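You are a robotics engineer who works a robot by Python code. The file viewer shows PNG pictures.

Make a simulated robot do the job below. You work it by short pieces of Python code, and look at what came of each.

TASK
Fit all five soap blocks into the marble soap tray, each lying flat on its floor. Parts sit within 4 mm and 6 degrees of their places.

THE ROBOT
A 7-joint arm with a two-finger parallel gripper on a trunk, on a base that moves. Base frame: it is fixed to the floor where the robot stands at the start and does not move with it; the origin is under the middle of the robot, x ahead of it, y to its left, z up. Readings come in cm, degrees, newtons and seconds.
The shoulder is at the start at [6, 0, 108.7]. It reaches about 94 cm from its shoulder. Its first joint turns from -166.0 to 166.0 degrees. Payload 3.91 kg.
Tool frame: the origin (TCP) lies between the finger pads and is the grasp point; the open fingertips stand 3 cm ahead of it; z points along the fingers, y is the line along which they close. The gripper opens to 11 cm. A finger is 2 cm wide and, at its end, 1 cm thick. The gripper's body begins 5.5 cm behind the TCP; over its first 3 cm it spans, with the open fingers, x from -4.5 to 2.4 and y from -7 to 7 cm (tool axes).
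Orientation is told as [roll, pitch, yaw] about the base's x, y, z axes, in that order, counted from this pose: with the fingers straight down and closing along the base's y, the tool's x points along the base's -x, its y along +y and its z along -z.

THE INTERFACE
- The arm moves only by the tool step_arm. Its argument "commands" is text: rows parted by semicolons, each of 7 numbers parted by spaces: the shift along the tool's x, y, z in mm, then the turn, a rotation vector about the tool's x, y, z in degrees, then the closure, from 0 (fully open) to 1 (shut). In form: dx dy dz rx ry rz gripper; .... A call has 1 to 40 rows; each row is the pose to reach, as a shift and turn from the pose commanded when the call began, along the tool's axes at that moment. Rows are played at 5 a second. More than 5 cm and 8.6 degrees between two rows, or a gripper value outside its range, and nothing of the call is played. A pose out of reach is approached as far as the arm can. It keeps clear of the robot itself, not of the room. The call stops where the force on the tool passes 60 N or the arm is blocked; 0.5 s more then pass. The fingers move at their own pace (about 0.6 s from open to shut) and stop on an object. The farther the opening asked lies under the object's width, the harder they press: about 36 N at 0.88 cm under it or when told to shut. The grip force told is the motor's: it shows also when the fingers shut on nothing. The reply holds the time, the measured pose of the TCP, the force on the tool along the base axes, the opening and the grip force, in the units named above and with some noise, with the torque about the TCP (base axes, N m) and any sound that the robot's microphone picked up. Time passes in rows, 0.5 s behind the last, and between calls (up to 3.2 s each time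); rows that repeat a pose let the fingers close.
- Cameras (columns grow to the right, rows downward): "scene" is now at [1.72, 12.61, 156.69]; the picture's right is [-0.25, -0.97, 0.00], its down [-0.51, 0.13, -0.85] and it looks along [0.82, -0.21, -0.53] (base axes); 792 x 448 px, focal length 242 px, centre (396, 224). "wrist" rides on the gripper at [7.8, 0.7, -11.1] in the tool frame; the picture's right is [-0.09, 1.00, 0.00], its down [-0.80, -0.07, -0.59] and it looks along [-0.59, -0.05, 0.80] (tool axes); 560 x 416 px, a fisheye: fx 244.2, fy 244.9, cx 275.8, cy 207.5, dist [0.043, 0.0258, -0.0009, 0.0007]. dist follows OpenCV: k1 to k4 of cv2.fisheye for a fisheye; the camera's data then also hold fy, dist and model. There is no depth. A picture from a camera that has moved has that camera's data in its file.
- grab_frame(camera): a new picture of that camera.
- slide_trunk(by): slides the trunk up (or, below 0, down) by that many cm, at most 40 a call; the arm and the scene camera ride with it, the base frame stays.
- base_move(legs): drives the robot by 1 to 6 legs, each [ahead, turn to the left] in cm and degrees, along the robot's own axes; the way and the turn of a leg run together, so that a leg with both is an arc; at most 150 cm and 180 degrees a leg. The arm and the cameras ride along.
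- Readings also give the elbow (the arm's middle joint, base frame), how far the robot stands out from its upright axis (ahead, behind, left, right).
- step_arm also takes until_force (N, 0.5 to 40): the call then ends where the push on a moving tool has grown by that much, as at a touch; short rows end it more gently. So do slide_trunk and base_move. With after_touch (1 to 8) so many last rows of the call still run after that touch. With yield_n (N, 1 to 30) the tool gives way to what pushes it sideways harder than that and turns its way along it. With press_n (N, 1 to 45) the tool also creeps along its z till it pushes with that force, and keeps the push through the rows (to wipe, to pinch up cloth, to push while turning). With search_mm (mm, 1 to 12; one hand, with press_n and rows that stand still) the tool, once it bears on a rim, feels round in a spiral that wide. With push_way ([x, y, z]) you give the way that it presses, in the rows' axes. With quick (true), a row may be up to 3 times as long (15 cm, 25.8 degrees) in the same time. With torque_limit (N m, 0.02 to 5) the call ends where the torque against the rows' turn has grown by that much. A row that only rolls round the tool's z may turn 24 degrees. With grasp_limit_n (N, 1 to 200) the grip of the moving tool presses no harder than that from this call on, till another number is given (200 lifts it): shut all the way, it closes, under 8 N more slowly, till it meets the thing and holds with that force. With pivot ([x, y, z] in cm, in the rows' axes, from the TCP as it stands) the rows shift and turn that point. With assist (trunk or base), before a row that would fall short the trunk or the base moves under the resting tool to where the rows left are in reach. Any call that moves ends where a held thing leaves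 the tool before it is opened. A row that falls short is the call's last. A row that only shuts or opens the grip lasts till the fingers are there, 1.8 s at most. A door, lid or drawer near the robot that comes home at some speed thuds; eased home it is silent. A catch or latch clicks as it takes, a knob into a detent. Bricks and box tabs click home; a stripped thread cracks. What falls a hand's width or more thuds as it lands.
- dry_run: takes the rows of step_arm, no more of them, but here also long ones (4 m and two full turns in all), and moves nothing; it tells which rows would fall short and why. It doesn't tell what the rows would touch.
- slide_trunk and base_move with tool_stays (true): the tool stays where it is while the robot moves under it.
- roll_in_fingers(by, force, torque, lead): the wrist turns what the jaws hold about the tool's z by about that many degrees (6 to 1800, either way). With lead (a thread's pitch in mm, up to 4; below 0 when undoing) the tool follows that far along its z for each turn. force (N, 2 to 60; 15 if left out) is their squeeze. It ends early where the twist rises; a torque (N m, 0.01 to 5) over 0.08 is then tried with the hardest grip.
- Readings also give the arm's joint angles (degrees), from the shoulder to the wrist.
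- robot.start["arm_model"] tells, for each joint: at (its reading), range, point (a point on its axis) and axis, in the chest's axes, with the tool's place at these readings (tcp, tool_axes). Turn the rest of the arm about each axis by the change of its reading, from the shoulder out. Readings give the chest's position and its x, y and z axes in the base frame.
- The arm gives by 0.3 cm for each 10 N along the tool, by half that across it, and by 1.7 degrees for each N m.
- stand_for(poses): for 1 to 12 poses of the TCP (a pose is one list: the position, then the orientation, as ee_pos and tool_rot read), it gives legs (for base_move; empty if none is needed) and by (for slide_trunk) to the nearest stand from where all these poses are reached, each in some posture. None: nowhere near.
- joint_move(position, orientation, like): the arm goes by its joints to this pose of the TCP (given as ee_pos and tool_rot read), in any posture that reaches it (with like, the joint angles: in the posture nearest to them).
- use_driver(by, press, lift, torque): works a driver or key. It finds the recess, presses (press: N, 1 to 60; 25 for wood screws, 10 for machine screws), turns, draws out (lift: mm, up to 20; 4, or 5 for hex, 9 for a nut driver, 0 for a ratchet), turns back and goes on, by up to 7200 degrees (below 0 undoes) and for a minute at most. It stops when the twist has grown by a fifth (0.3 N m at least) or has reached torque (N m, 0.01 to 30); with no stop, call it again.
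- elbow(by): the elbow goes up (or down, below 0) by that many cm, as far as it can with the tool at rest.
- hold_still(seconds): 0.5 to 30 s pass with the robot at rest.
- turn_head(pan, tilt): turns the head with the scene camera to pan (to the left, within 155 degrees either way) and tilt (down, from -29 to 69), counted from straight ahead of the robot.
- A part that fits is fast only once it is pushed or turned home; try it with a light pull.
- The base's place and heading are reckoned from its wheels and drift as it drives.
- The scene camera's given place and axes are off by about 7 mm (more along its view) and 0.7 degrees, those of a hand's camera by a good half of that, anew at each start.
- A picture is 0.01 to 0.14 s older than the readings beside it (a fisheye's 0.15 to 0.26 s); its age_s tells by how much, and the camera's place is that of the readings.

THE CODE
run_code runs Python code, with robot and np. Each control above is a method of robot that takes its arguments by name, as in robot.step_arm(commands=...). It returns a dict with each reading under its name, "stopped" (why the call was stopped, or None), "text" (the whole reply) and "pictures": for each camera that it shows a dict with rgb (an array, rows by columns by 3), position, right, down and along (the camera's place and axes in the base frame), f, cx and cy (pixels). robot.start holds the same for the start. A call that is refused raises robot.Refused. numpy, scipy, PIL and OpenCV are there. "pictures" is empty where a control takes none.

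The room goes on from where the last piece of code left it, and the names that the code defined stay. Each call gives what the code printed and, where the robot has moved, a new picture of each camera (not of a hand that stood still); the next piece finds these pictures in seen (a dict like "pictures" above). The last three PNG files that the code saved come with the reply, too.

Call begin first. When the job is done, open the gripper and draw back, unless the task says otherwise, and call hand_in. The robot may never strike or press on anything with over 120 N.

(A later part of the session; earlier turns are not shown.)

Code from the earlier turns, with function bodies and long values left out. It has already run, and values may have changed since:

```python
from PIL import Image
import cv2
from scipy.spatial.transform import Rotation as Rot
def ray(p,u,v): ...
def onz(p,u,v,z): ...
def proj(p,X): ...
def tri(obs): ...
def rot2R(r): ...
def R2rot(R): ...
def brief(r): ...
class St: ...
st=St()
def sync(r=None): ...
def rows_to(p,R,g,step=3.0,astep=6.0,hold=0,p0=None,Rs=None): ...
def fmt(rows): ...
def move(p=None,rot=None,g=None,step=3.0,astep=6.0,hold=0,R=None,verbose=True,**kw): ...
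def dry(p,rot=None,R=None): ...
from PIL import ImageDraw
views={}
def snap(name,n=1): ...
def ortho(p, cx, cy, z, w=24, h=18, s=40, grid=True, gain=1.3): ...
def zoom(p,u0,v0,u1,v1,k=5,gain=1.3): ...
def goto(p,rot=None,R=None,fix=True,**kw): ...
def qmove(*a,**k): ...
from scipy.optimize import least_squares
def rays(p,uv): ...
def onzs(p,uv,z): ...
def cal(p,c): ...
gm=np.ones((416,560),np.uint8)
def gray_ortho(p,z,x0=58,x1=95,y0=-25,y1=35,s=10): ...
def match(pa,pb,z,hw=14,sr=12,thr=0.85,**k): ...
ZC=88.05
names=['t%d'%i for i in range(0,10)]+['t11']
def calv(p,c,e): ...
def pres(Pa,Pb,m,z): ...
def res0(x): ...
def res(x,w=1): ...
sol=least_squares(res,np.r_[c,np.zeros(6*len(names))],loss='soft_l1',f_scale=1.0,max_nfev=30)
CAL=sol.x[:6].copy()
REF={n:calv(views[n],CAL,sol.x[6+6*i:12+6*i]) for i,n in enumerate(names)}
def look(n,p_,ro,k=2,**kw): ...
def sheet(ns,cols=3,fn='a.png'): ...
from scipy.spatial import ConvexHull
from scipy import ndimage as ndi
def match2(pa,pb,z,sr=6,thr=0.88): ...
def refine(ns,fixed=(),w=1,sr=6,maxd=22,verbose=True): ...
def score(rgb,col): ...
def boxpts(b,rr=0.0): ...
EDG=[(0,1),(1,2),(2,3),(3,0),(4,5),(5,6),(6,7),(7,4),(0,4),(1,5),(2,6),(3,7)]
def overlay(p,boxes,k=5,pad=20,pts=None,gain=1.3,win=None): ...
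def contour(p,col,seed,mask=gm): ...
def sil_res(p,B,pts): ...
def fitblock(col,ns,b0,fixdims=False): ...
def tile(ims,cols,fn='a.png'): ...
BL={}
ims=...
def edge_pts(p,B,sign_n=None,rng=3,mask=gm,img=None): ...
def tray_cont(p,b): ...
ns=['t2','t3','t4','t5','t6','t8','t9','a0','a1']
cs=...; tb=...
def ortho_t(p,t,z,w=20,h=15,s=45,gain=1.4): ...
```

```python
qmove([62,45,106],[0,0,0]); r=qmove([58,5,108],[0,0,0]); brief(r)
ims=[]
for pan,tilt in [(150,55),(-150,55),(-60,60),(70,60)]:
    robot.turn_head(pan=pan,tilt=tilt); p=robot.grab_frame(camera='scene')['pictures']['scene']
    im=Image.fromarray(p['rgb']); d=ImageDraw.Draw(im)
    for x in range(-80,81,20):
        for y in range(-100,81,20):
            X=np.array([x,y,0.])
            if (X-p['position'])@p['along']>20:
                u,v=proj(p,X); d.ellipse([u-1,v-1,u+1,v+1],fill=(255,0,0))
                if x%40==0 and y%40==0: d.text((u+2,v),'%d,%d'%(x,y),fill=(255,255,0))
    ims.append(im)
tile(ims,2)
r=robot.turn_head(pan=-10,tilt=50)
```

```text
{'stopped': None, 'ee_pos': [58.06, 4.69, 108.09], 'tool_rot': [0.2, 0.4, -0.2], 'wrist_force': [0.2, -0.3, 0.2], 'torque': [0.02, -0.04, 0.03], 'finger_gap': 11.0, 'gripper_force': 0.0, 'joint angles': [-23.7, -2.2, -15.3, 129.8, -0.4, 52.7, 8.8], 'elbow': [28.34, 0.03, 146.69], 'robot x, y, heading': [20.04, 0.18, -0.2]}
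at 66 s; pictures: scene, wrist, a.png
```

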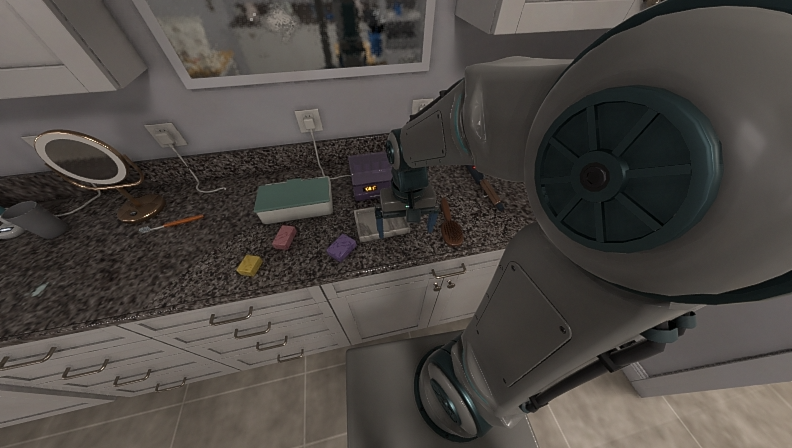

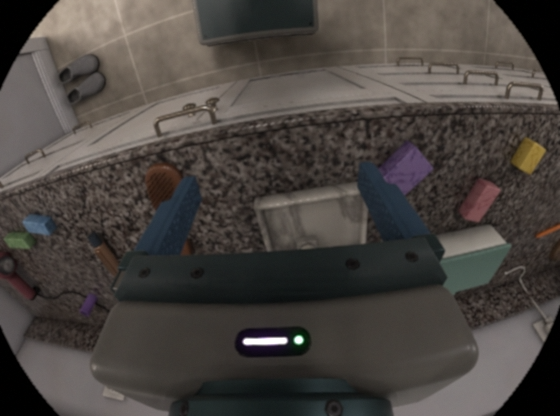

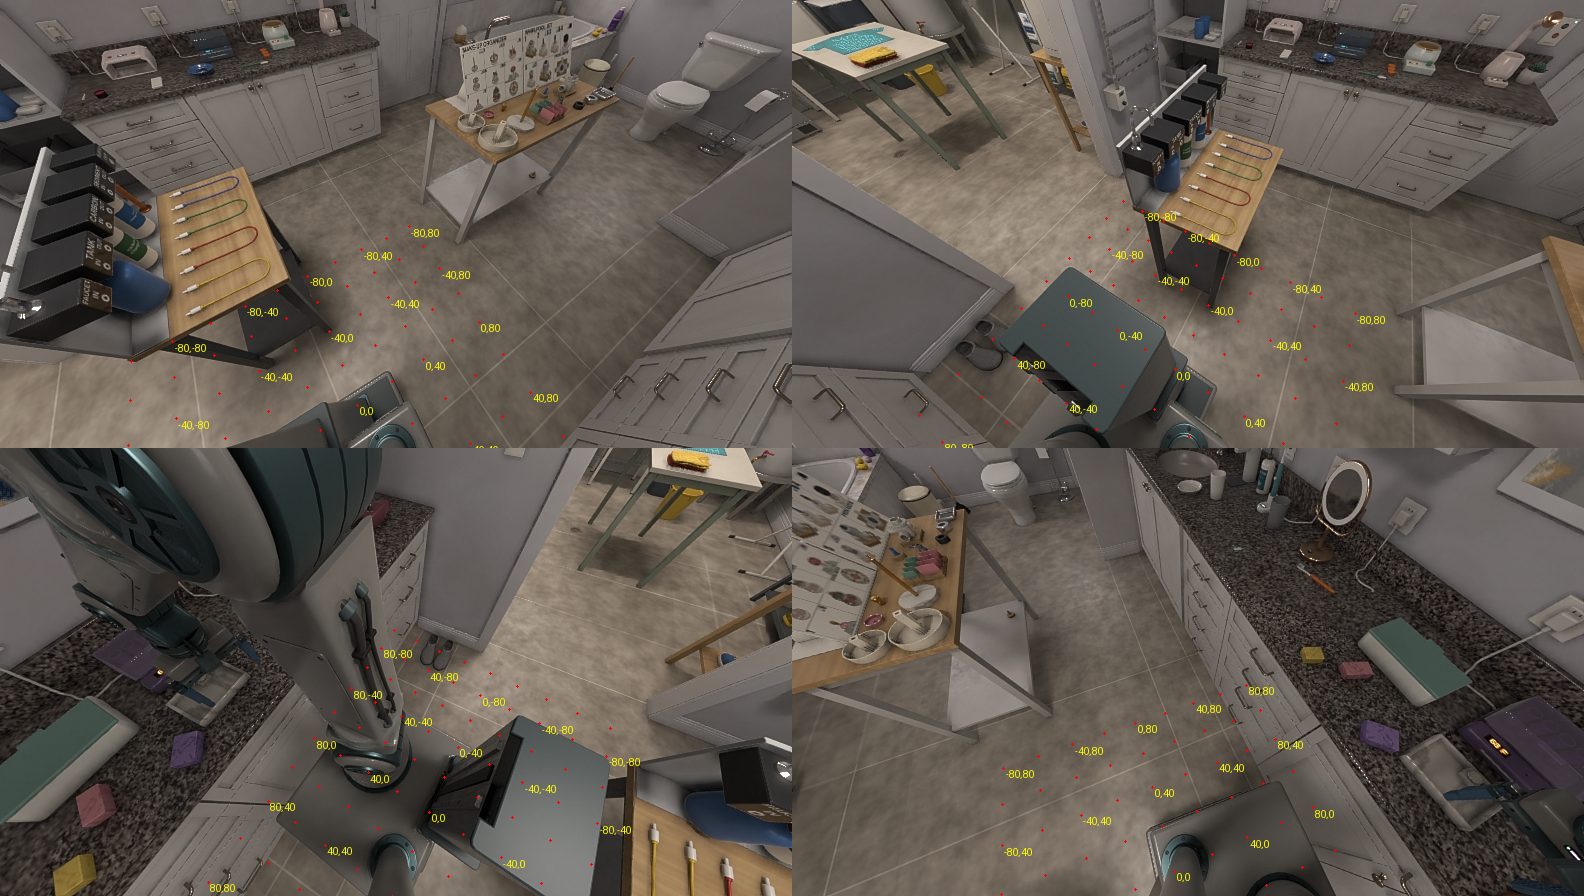

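```python
r=robot.base_move(legs=[[-18,0],[0,-32],[20,0],[0,32]]); print(r['text'])
r=robot.base_move(legs=[[5.5,0]]); print(r['text'])
st.last=r; sync(r)
```

```text
clock: 72.0
ee_pos: [57.26, -6.72, 107.94]
tool_rot: [0.0, 0.4, -1.2]
wrist_force: [0.3, -0.7, 0.5]
torque: [0.0, -0.02, 0.03]
finger_gap: 11.0
gripper_force: 0.1
joint angles: [-23.7, -2.2, -15.1, 129.8, -0.6, 52.7, 9.2]
elbow: [27.44, -11.08, 146.84]
trunk travel left (down, up): [-53.2, 7.8]
robot x, y, heading: [19.32, -10.48, -0.9]
stands out: [43.1, 25.9, 25.8, 25.8]
chest position: [19.29, -10.78, 108.75]
chest axes: [[0.9999, -0.0154, -0.0001], [0.0154, 0.9999, -0.0001], [0.0001, 0.0001, 1.0]]
head pan, tilt: [-10.0, 50.0]
clock: 73.2
ee_pos: [62.65, -6.9, 108.04]
tool_rot: [-0.1, 0.3, -1.1]
wrist_force: [-0.2, -0.5, -0.9]
torque: [-0.01, 0.0, -0.02]
finger_gap: 11.0
gripper_force: 0.1
joint angles: [-23.7, -2.2, -15.1, 129.8, -0.6, 52.7, 9.2]
elbow: [33.42, -11.09, 146.69]
trunk travel left (down, up): [-53.2, 7.8]
robot x, y, heading: [24.44, -10.95, -0.8]
stands out: [43.2, 25.1, 25.8, 25.8]
chest position: [24.75, -10.92, 108.75]
chest axes: [[0.9999, -0.0149, -0.0005], [0.0149, 0.9999, -0.0001], [0.0005, 0.0001, 1.0]]
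head pan, tilt: [-10.0, 50.0]
at 73 s; pictures: scene, wrist
```

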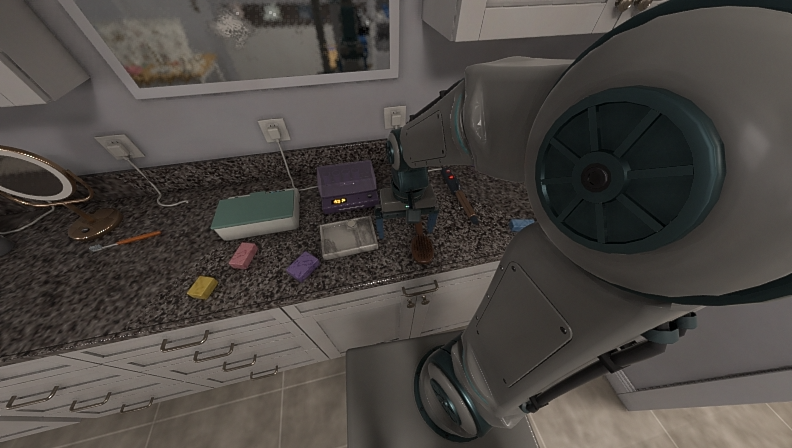

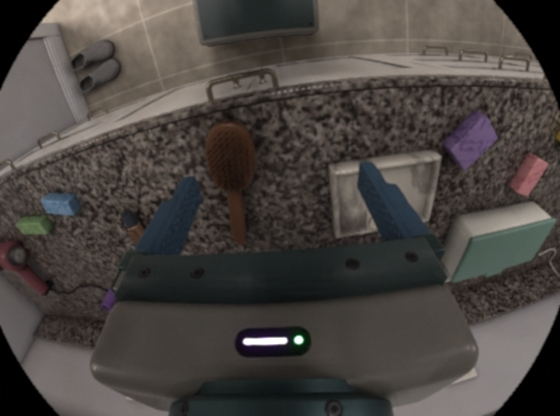

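```python
dry([76,-63,97],[0,0,0])
qmove([66,-30,103],[0,0,0])
look('b0',[70,-43,98],[0,0,0]); look('b1',[75,-51,96.5],[0,0,0]); look('b2',[68,-52,96.5],[0,0,0]); look('b3',[74,-57,98],[0,0,0])
look('b4',[77,-63,96.5],[0,0,0]); look('b5',[70,-66,97],[0,0,0])
sheet(['b%d'%i for i in range(6)])
```

```text
every row is in reach
b0 [70.06, -42.83, 97.7] [0.0, 0.2, 0.1] [17.7, 33.3, -27.0, 102.6, 19.1, 48.9, -54.6] [0.5, 0.2, 0.0]
b1 [75.07, -50.73, 96.19] [0.0, 0.2, 0.1] [25.4, 45.7, -24.8, 81.8, 20.7, 57.2, -55.9] [0.4, -0.6, -0.9]
b2 [68.04, -51.83, 96.36] [0.0, 0.2, 0.1] [29.4, 40.0, -24.8, 92.6, 19.8, 51.9, -62.5] [-0.3, -0.6, -0.3]
b3 [74.15, -56.81, 97.67] [0.1, 0.3, 0.1] [31.7, 49.8, -25.2, 71.3, 21.1, 63.6, -59.3] [-0.6, -0.1, -0.2]
b4 [77.12, -62.95, 96.08] [0.1, 0.3, 0.1] [38.4, 62.9, -23.7, 46.5, 21.7, 74.1, -57.0] [0.3, 0.5, -0.3]
b5 [69.97, -65.93, 96.73] [0.0, 0.2, 0.1] [43.1, 58.0, -23.4, 55.8, 20.8, 69.9, -64.5] [-0.2, 0.1, 0.0]
at 84 s; pictures: scene, wrist, a.png
```

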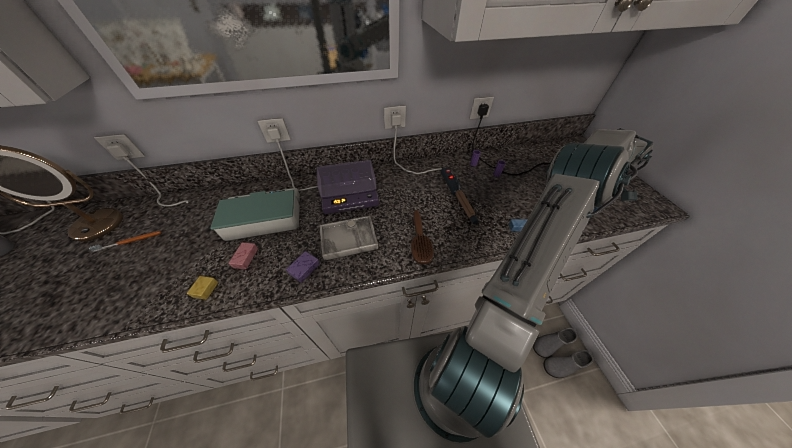

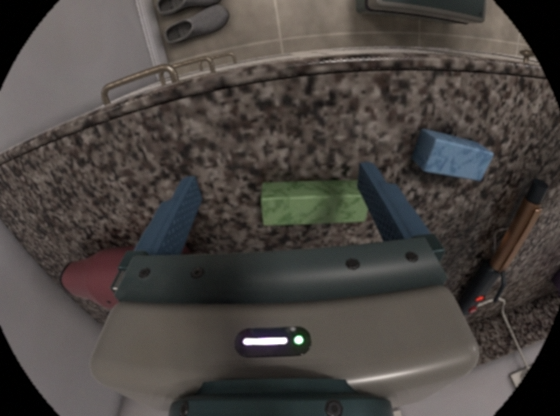

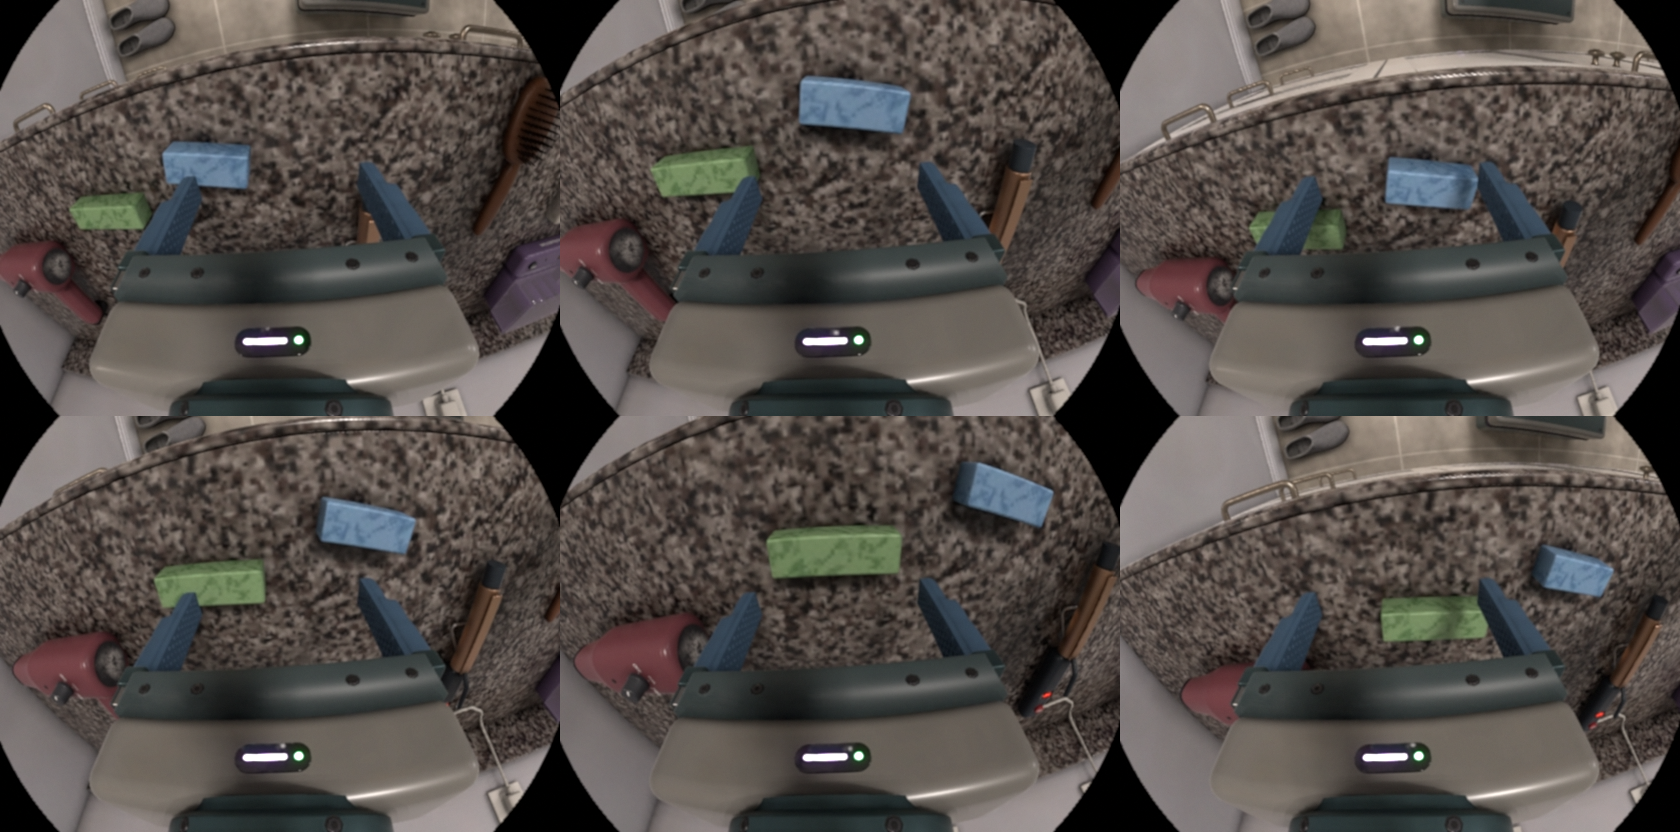

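```python
refine(['b%d'%i for i in range(6)])
ims=[]
for col,ns,u in [('blue',['b1','b2','b3','b4','b5'],('b1',293,108)),('green',['b4','b3','b1','b0','b5'],('b4',275,140))]:
    X=onz(REF[u[0]],u[1],u[2],ZC+2.75)
    b,cs=fitblock(col,ns,[X[0],X[1],80,8,3.2,2.75]); BL[col]=b
    ims+=[overlay(REF[n],[b],k=4,pad=8,pts=cs[n]) for n in ns[:3]]
tile(ims,3)
```

```text
14 pairs; med 0.04
[[ 0.04 -0.15  0.07  0.05  0.04 -0.04]
 [ 0.11  0.02 -0.02 -0.    0.08  0.07]
 [ 0.06  0.08  0.   -0.   -0.04 -0.14]
 [ 0.05  0.02 -0.03 -0.02  0.06 -0.09]
 [ 0.07 -0.05  0.12  0.02 -0.08 -0.01]
 [-0.03 -0.03 -0.05 -0.03 -0.07  0.04]]
blue [ 70.71 -49.13  79.38   7.54   3.13   2.73] res 0.18
green [ 75.   -62.89  87.09   9.71   3.08   2.73] res 0.15
at 84 s; pictures: a.png
```

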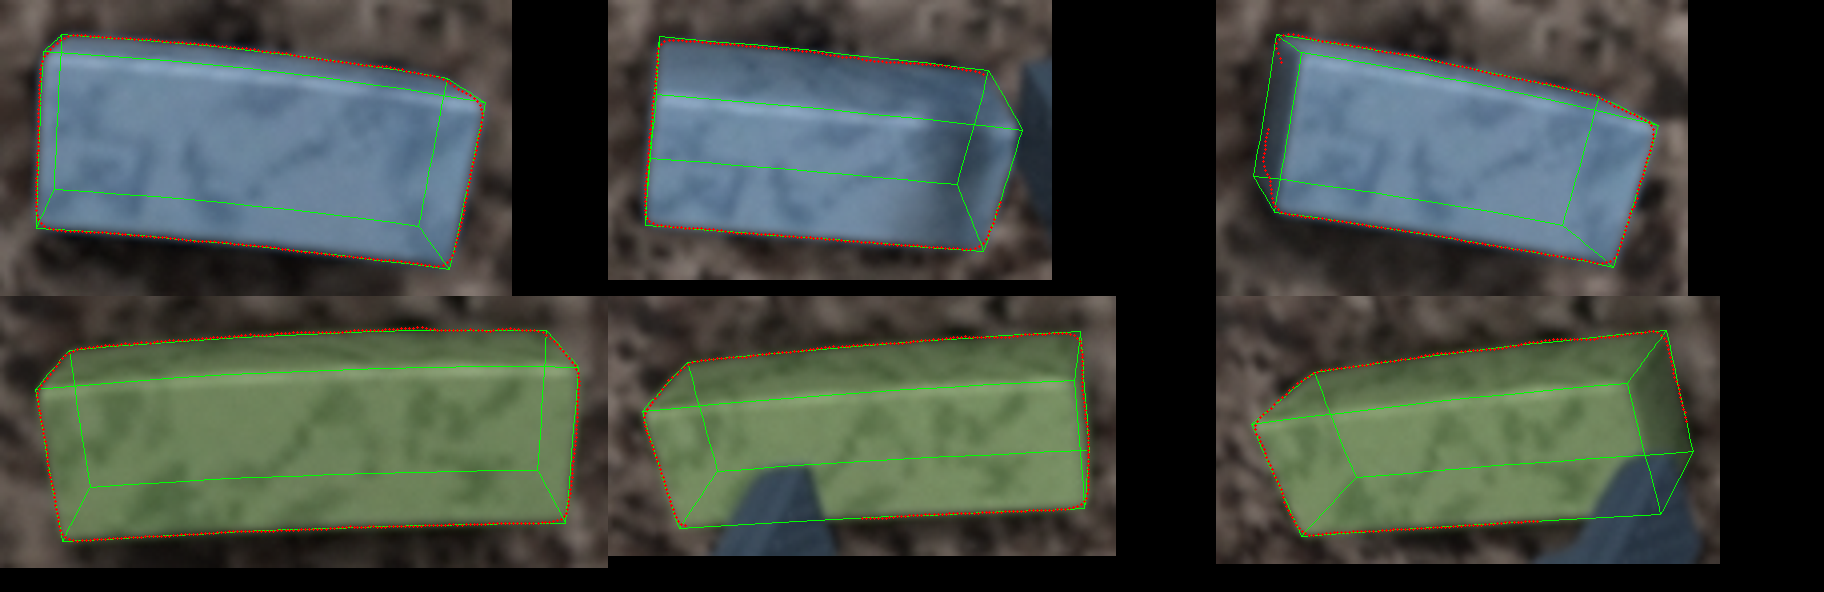

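```python
sz={'purple':(7,5),'pink':(7,4),'yellow':(5,4),'blue':(7,3),'green':(9,3)}
G=np.zeros((10,14),int); G[7:,4:7]=9; sols=[]
def rec(G,left,pl):
    if not left: sols.append(dict(pl)); return
    i,j=np.argwhere(G==0)[0]
    for n in left:
        for a,b in {sz[n],sz[n][::-1]}:
            if i+a<=10 and j+b<=14 and not G[i:i+a,j:j+b].any():
                H=G.copy(); H[i:i+a,j:j+b]=1; rec(H,[m for m in left if m!=n],pl+[(n,(int(i),int(j),a,b))])
rec(G,list(sz),[])
for s_ in sols: print(s_)
# finger geometry in the tool frame
CT=lambda p,tp,R: None
p=views['b4']; r=p['rd']; Rt=rot2R(r['tool_rot']); C=np.stack([p['right'],p['down'],p['along']],1)
Ms=[];ts=[]
for n,p in views.items():
    if 'rd' in p:
        r=p['rd']; Rt=rot2R(r['tool_rot']); C=np.stack([p['right'],p['down'],p['along']],1)
        Ms.append(Rt.T@C); ts.append(Rt.T@(p['position']-np.array(r['ee_pos'])))
Mn=Rot.from_matrix(np.array(Ms)).mean().as_matrix(); tn=np.median(ts,0); print(Mn.round(4),tn,np.std(ts,0))
def toolcam(p):
    q=dict(p); q['position']=tn.copy(); q['right'],q['down'],q['along']=Mn.T; return cal(q,CAL)
q=toolcam(views['b4']); print(q['position'])
def fingers(gap):
    return [np.array([[i,s_*(gap/2+(j+1)/2),k] for k in(3,0) for i,j in[(-1,-1),(1,-1),(1,1),(-1,1)]]) for s_ in(-1,1)]
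overlay(q,fingers(11),k=5,win=(130,140,450,260),gain=1.8).save('a.png')
q=toolcam(views['touch']); overlay(q,fingers(4.42),k=8,win=(180,140,380,260),gain=1.8).save('b.png')
```

```text
{'green': (0, 0, 3, 9), 'purple': (0, 9, 7, 5), 'pink': (3, 0, 7, 4), 'yellow': (3, 4, 4, 5), 'blue': (7, 7, 3, 7)}
[[-8.810e-02 -8.010e-01 -5.921e-01]
 [ 9.961e-01 -7.100e-02 -5.220e-02]
 [-2.000e-04 -5.944e-01  8.042e-01]] [  7.85821545   0.67770058 -11.2280438 ] [0.06693805 0.07747041 0.06435574]
[  8.41163303   0.72831778 -11.45309809]
at 84 s; pictures: a.png, b.png
```

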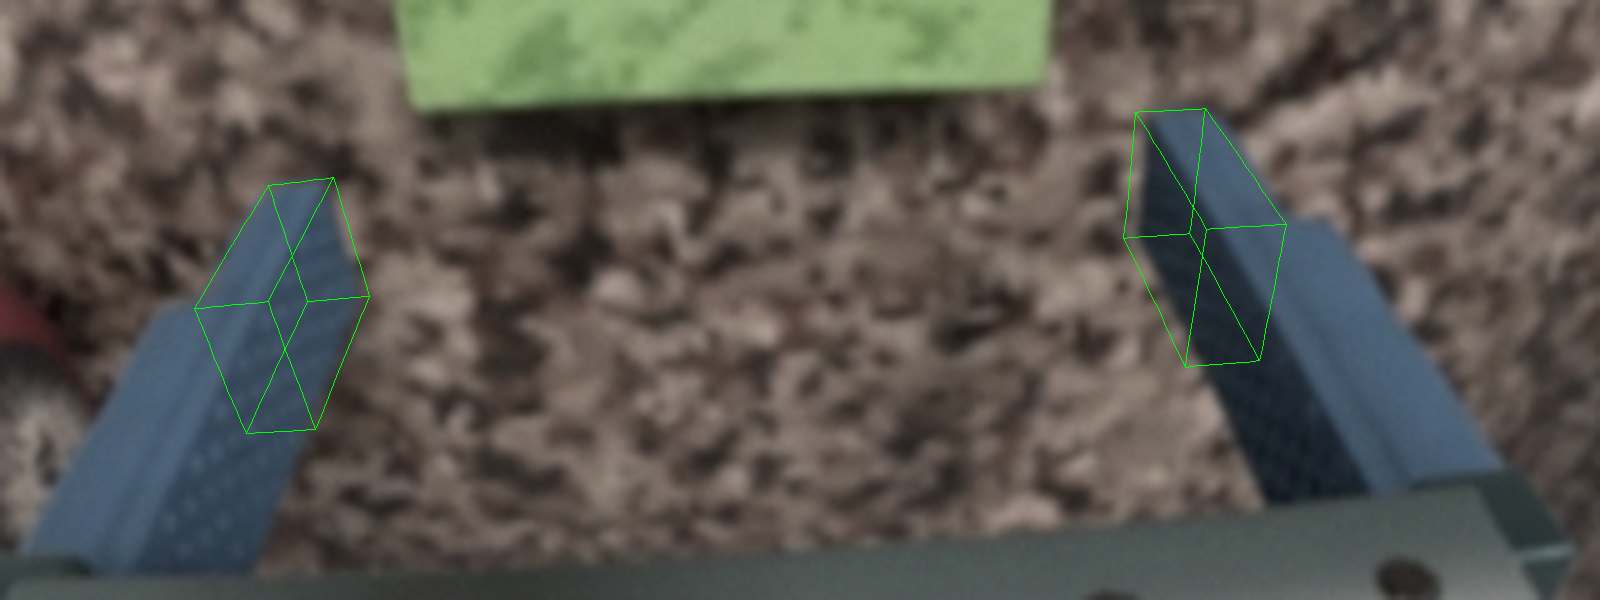

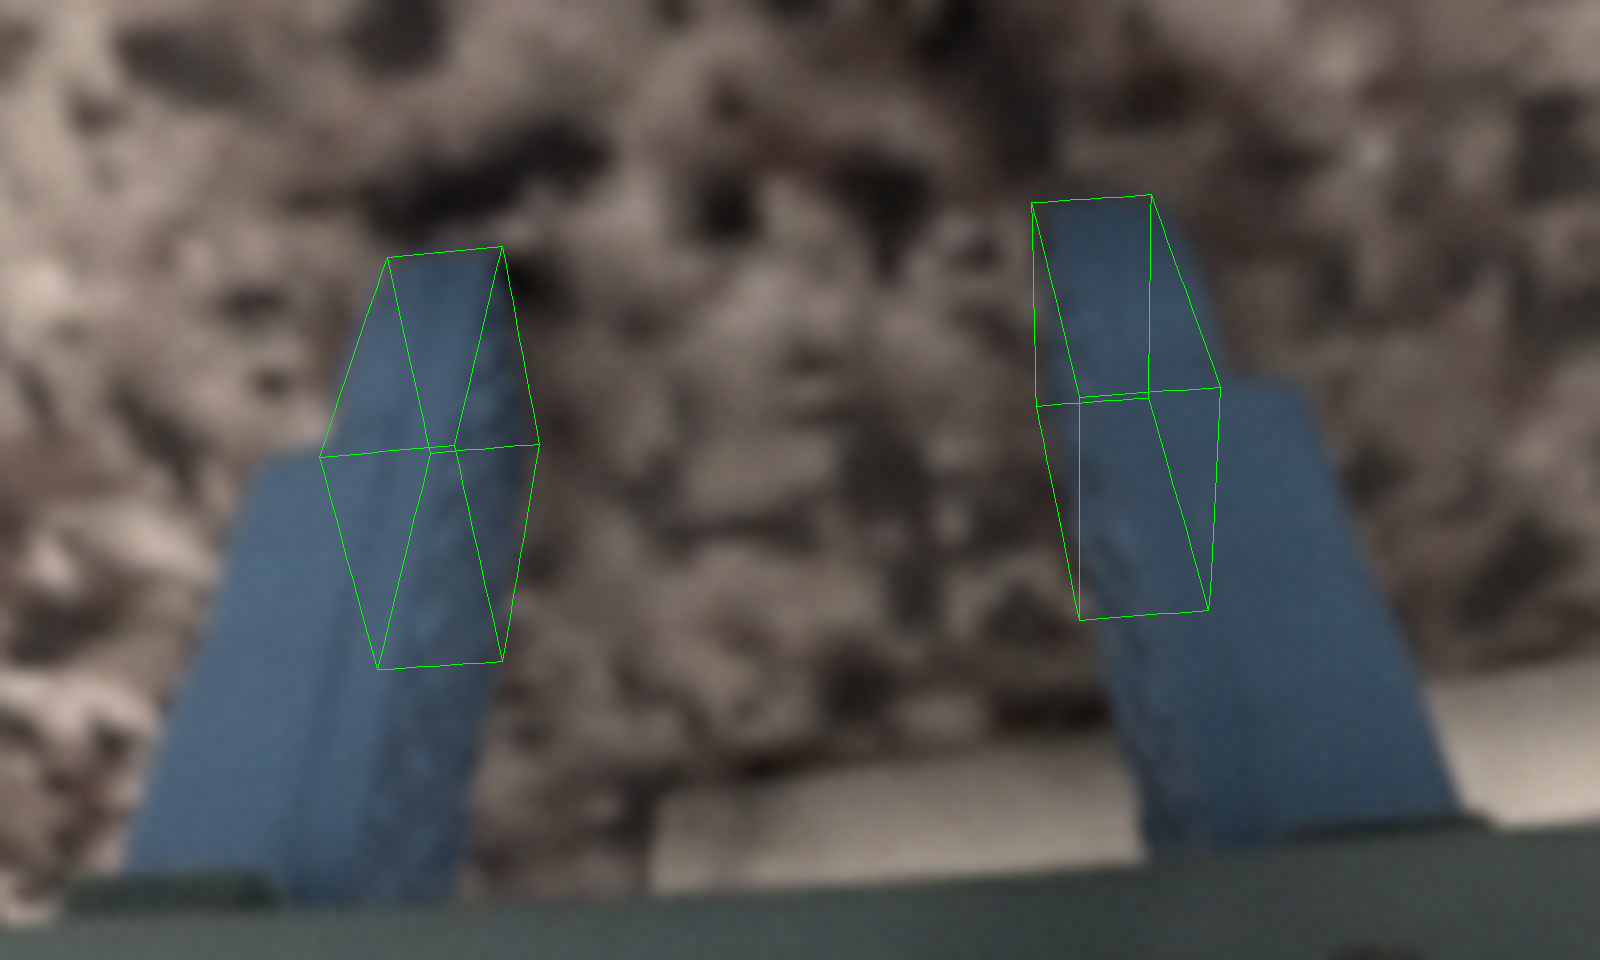

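```python
def T2W(t,u,v,z):
    ca,sa=np.cos(np.radians(t[2])),np.sin(np.radians(t[2]))
    u,v,z=np.broadcast_arrays(u,v,z)
    return np.stack([t[0]+ca*u-sa*v,t[1]+sa*u+ca*v,z*1.0],-1)
def samp(p,X):
    uv=proj(p,X); g=np.asarray(p['rgb'],float).mean(-1)
    return ndi.map_coordinates(g,[uv[...,1],uv[...,0]],order=3,prefilter=False), ndi.map_coordinates(gm,[uv[...,1],uv[...,0]],order=0)
def sweep(ur,vr,ns,hs,sig=6):
    U,V=np.meshgrid(np.arange(*ur,0.08),np.arange(*vr,0.08),indexing='ij'); out=[]
    for h in hs:
        I=[]
        for n in ns:
            g,m=samp(REF[n],T2W(tb,U,V,ZC+h))
            g=ndi.gaussian_filter(g,1)-ndi.gaussian_filter(g,sig); g/=g.std(); I.append(g)
        I=np.array(I); out.append(I.mean(0).var())
    return hs[np.argmax(out)],np.max(out)
hs=np.arange(0,4,0.05)
print('floor R',sweep((-4,0),(-6,-1),['t3','t4','t5','t6','t8','t9'],hs))
print('floor L',sweep((-4,-1.5),(2.5,6),['t3','t2','t8','t9','a0'],hs))
print('candle',sweep((2.8,5.3),(-3.0,-0.3),['t3','t4','t6','t8','t9'],hs))
print('holder edge',sweep((1.9,2.6),(-3.0,-0.3),['t3','t4','t5','t6','t8','t9'],hs))
# profiles at rim height
import matplotlib; matplotlib.use('Agg'); import matplotlib.pyplot as plt
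fig,ax=plt.subplots(4,1,figsize=(16,14))
for n in ['t2','t3','t4','t5','t6','t8','t9','a0']:
    for a,(axis,rng) in zip(ax,[('v',(-4,-2)),('v',(2.4,2.7)),('u',(2,5)),('u',(-7,-4.5))]):
        xs=np.arange(-9.2,9.2,0.03) if axis=='v' else np.arange(-7,7,0.03); o=np.linspace(*rng,20)
        X=T2W(tb,o[:,None],xs[None],ZC+2.41) if axis=='v' else T2W(tb,xs[None],o[:,None],ZC+2.41)
        g,m=samp(REF[n],X); g=g.mean(0); g[m.min(0)==0]=np.nan; a.plot(xs,g,label=n); a.set_title(axis+str(rng)); a.set_xticks(np.arange(np.ceil(xs[0]),xs[-1],0.5)); a.grid(True)
ax[0].legend(); plt.tight_layout(); plt.savefig('a.png')
```

```text
floor R (np.float64(1.1500000000000001), np.float64(0.9844359341044308))
floor L (np.float64(1.1500000000000001), np.float64(0.9799580058732683))
candle (np.float64(2.95), np.float64(0.9466981636761609))
holder edge (np.float64(0.5), np.float64(0.9180742331540929))
Traceback (most recent call last):
  File "code21", line 24, in <module>
    import matplotlib; matplotlib.use('Agg'); import matplotlib.pyplot as plt
    ^^^^^^^^^^^^^^^^^
ModuleNotFoundError: No module named 'matplotlib'
at 84 s; pictures: none, as the robot has not moved
```

```python
q=toolcam(views['b4']); Mc=np.stack([q['right'],q['down'],q['along']],1); tc=q['position'].copy()
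def toolpose(P):
    C=np.stack([P['right'],P['down'],P['along']],1); R=C@Mc.T; return P['position']-R@tc,R
def xform(P,T):
    q=dict(P); Rm=Rot.from_euler('z',T[2],degrees=True).as_matrix(); o=np.array([70.,0,0])
    q['position']=Rm@(P['position']-o)+o+[T[0],T[1],0]
    for k in('right','down','along'): q[k]=Rm@P[k]
    return q
def nudge(P,e):
    q=dict(P); Rm=Rot.from_rotvec(np.radians(e[:3])).as_matrix(); q['position']=P['position']+e[3:6]
    for k in('right','down','along'): q[k]=Rm@P[k]
    return q
def register(n,refs,T=(0,0,0),sr=8,verbose=True):
    P=xform(cal(views[n],CAL),T); P00=P
    for it in range(2):
        rs=sorted(refs,key=lambda k:np.linalg.norm(REF[k]['position']-P['position']))[:5]
        MM={k:match2(P,REF[k],ZC,sr=sr if it==0 else 4,thr=0.85) for k in rs}; MM={k:m for k,m in MM.items() if len(m)>5}
        Xs=np.vstack([onzs(REF[k],m[:,2:],ZC) for k,m in MM.items()]); uv=np.vstack([m[:,:2] for m in MM.values()])
        f=lambda e:(proj(nudge(P,e),Xs)-uv).ravel()
        so=least_squares(f,np.zeros(6),loss='soft_l1',f_scale=0.3); so=least_squares(f,so.x,loss='cauchy',f_scale=0.2); P=nudge(P,so.x)
    REF[n]=P; tp,R=toolpose(P); tp0,R0_=toolpose(P00)
    if verbose: print(n,'n',len(uv),'res',np.median(abs(f(so.x))).round(2),'tool',tp.round(2),R2rot(R).round(2),'vs readings',(tp-tp0).round(2),(R2rot(R)-R2rot(R0_)).round(2))
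    return tp,R
def relmove(cur,tgt,**kw):
    (p0,Ra),(p1,Rb)=cur,tgt
    return qmove(st.p+st.R@(Ra.T@(np.array(p1)-p0)),R=st.R@Ra.T@Rb,**kw)
BREF=['b%d'%i for i in range(6)]
gap2g=lambda w:1-w/11.0
b=BL['blue']
qmove([70,-55,98],[0,0,20],g=gap2g(6))
look('pb0',[b[0],b[1],95.3],[0,0,b[2]])
cur=register('pb0',BREF)
print(b)
overlay(REF['pb0'],[b],k=6,pad=50).save('a.png')
```

```text
pb0 [70.72, -48.94, 95.09] [0.3, 0.1, 79.4] [37.8, 38.6, -6.9, 93.3, 5.6, 48.6, -127.2] [0.3, 0.2, 0.7]
pb0 n 273 res 0.09 tool [ 70.68 -48.96  95.15] [ 4.700e-01 -5.000e-02  7.937e+01] vs readings [ 0.04  0.02 -0.03] [ 0.38  0.01 -0.09]
[ 70.70814705 -49.13221849  79.37605643   7.53628695   3.12900647
   2.72934775]
at 87 s; pictures: scene, wrist, a.png
```

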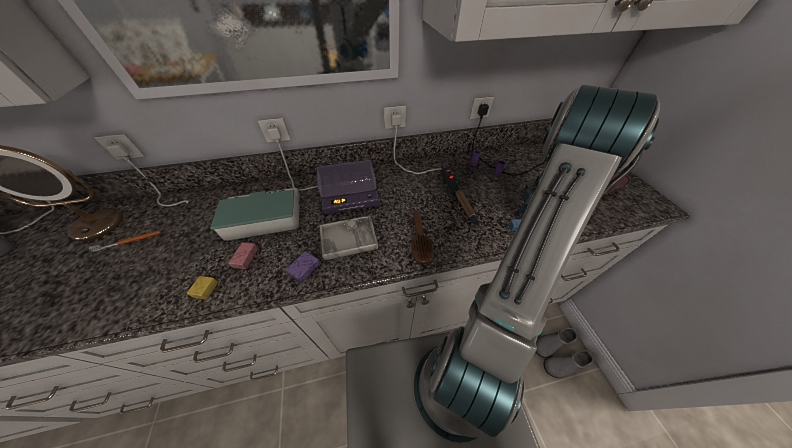

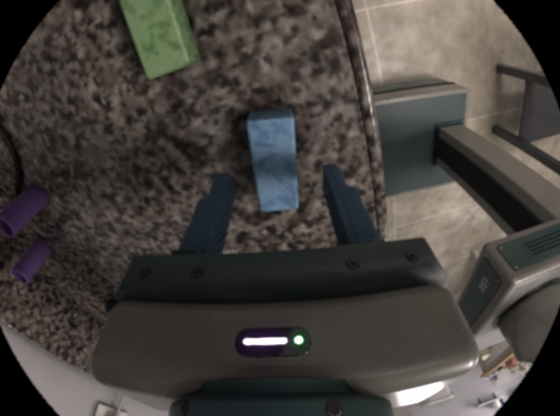

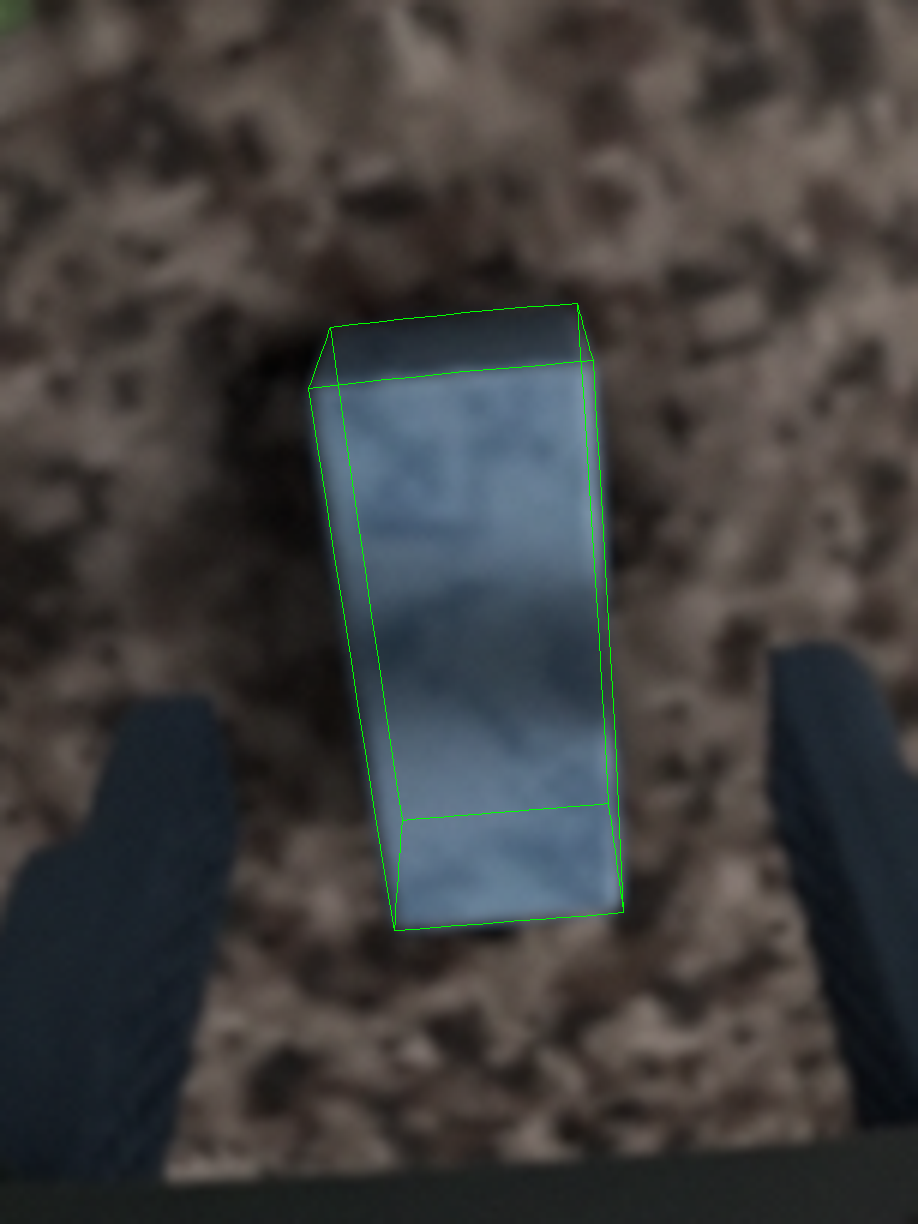

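```python
def shot(n,refs,T=(0,0,0),k=2,**kw):
    r=robot.hold_still(seconds=0.5); p=snap(n,k); p['rd']=r; st.last=r
    return register(n,refs,T,**kw)
def grasp(col,cur,refs,yaw,off=0,depth=1.05,T=(0,0,0),force=20,b=None):
    b=BL[col] if b is None else b
    a=np.radians(yaw); tgt=(np.array([b[0]+off*np.cos(a),b[1]+off*np.sin(a),ZC+2.75-depth+3]),rot2R([0,0,yaw]))
    r=relmove(cur,tgt,step=0.6,hold=2,until_force=5)
    if r['stopped']: return
    cur=shot(col+'_pre',refs,T); print('err',(cur[0]-tgt[0]).round(2))
    if np.linalg.norm(cur[0]-tgt[0])>0.12:
        relmove(cur,tgt,step=0.6,hold=2); cur=shot(col+'_pre',refs,T); print('err',(cur[0]-tgt[0]).round(2))
    r=move(g=1.0,hold=6,grasp_limit_n=force)
    cur=shot(col+'_closed',refs,T)
    return cur
cur=grasp('blue',cur,BREF,BL['blue'][2])
overlay(REF['blue_closed'],[BL['blue']],k=6,pad=40).save('a.png')
```

```text
blue_pre n 210 res 0.1 tool [ 70.8  -49.12  92.69] [3.000e-02 5.000e-02 7.925e+01] vs readings [0.19 0.06 0.03] [ 0.26  0.07 -0.03]
err [ 0.09  0.01 -0.06]
{'stopped': None, 'ee_pos': [70.78, -49.1, 92.62], 'tool_rot': [-0.2, -0.1, 79.2], 'wrist_force': [-0.1, 0.5, 0.9], 'torque': [0.0, -0.01, 0.03], 'finger_gap': 3.12, 'gripper_force': 17.4, 'joint angles': [38.4, 41.0, -6.2, 93.6, 6.0, 45.6, -127.5], 'elbow': [51.9, -28.78, 135.09], 'robot x, y, heading': [24.44, -10.95, -0.8]}
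ERR [ 0.02  0.21 -0.28]
clock: 92.3
ee_pos: [70.78, -49.1, 92.62]
tool_rot: [-0.2, -0.1, 79.2]
wrist_force: [-0.1, 0.5, 0.9]
mean force: [-0.05, -0.01, 0.13]
torque: [0.0, -0.01, 0.03]
finger_gap: 3.12
gripper_force: 17.4
joint angles: [38.4, 41.0, -6.2, 93.6, 6.0, 45.6, -127.5]
elbow: [51.9, -28.78, 135.09]
joints allow a turn about the tool's z of: [340.0, -90.0]
trunk travel left (down, up): [-53.2, 7.8]
robot x, y, heading: [24.44, -10.95, -0.8]
stands out: [52.6, 25.1, 25.8, 47.8]
chest position: [24.74, -11.03, 108.74]
chest axes: [[0.9999, -0.015, -0.0001], [0.015, 0.9999, 0.0001], [0.0, -0.0001, 1.0]]
head pan, tilt: [-10.0, 50.0]
blue_closed n 207 res 0.09 tool [ 70.82 -49.14  92.63] [ 0.09  0.11 79.22] vs readings [0.19 0.06 0.02] [ 0.27  0.14 -0.04]
at 93 s; pictures: scene, wrist, a.png
```

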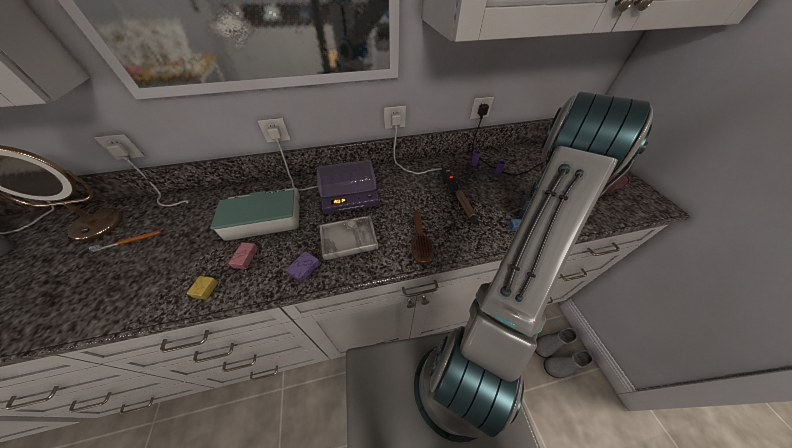

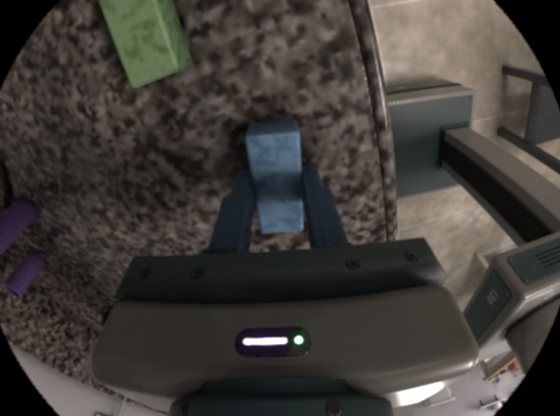

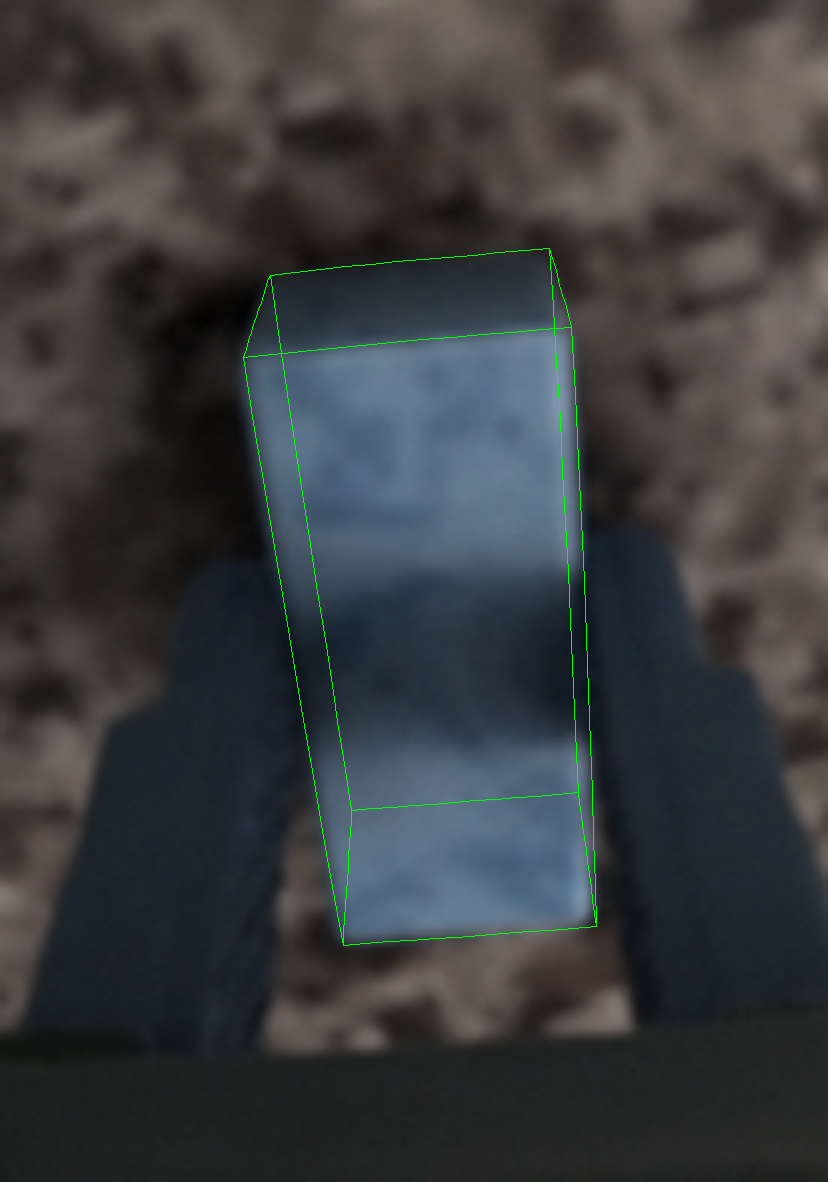

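```python
def inhand(col,cur,axis='L',b=None):
    b=BL[col] if b is None else b
    c_=cur[1].T@(np.array([b[0],b[1],ZC+2.75/2])-cur[0]); c_[1]=0
    return c_
DIM={'blue':(7.52,3.12),'green':(9.72,3.12),'purple':(7.52,5.32),'pink':(7.52,4.22),'yellow':(5.32,4.22)}
def heldpts(h,dx,dy):
    B=np.array([[i*dx/2,j*dy/2,-k*2.75/2] for k in(-1,1) for i,j in[(-1,-1),(1,-1),(1,1),(-1,1)]])
    Rh=Rot.from_rotvec(np.radians(h[3:6])).as_matrix() if len(h)>3 else np.eye(3)
    return B@Rh.T+h[:3]
H=np.r_[inhand('blue',cur),0,0,0]; print(H)
r=qmove(st.p+[0,0,2],step=0.7); r=qmove(st.p+[0,0,6.5],step=2); brief(r)
qmove([70,-10,101],[0,0,95],step=2.5)
look('h0',[74,12,99],[0,0,95])
tile([overlay(toolcam(views['h0']),[heldpts(H,*DIM['blue'])],k=6,pad=30), ortho(cal(views['h0'],CAL),75.8,9.3,ZC+2.41,s=35)],2)
```

```text
[0.0041519  0.         3.20176384 0.         0.         0.        ]
{'stopped': None, 'ee_pos': [70.76, -49.2, 101.16], 'tool_rot': [-0.2, -0.1, 79.2], 'wrist_force': [0.3, -1.0, -0.4], 'torque': [0.0, -0.01, 0.01], 'finger_gap': 3.12, 'gripper_force': 17.1, 'joint angles': [38.4, 33.8, -6.4, 90.4, 4.5, 55.9, -126.4], 'elbow': [49.09, -26.62, 138.27], 'robot x, y, heading': [24.44, -10.95, -0.8]}
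h0 [73.98, 12.15, 99.04] [0.0, -0.4, 95.2] [-22.1, 27.6, 8.6, 105.8, -5.0, 46.8, -62.7] [-0.4, 0.4, -1.0]
at 101 s; pictures: scene, wrist, a.png
```

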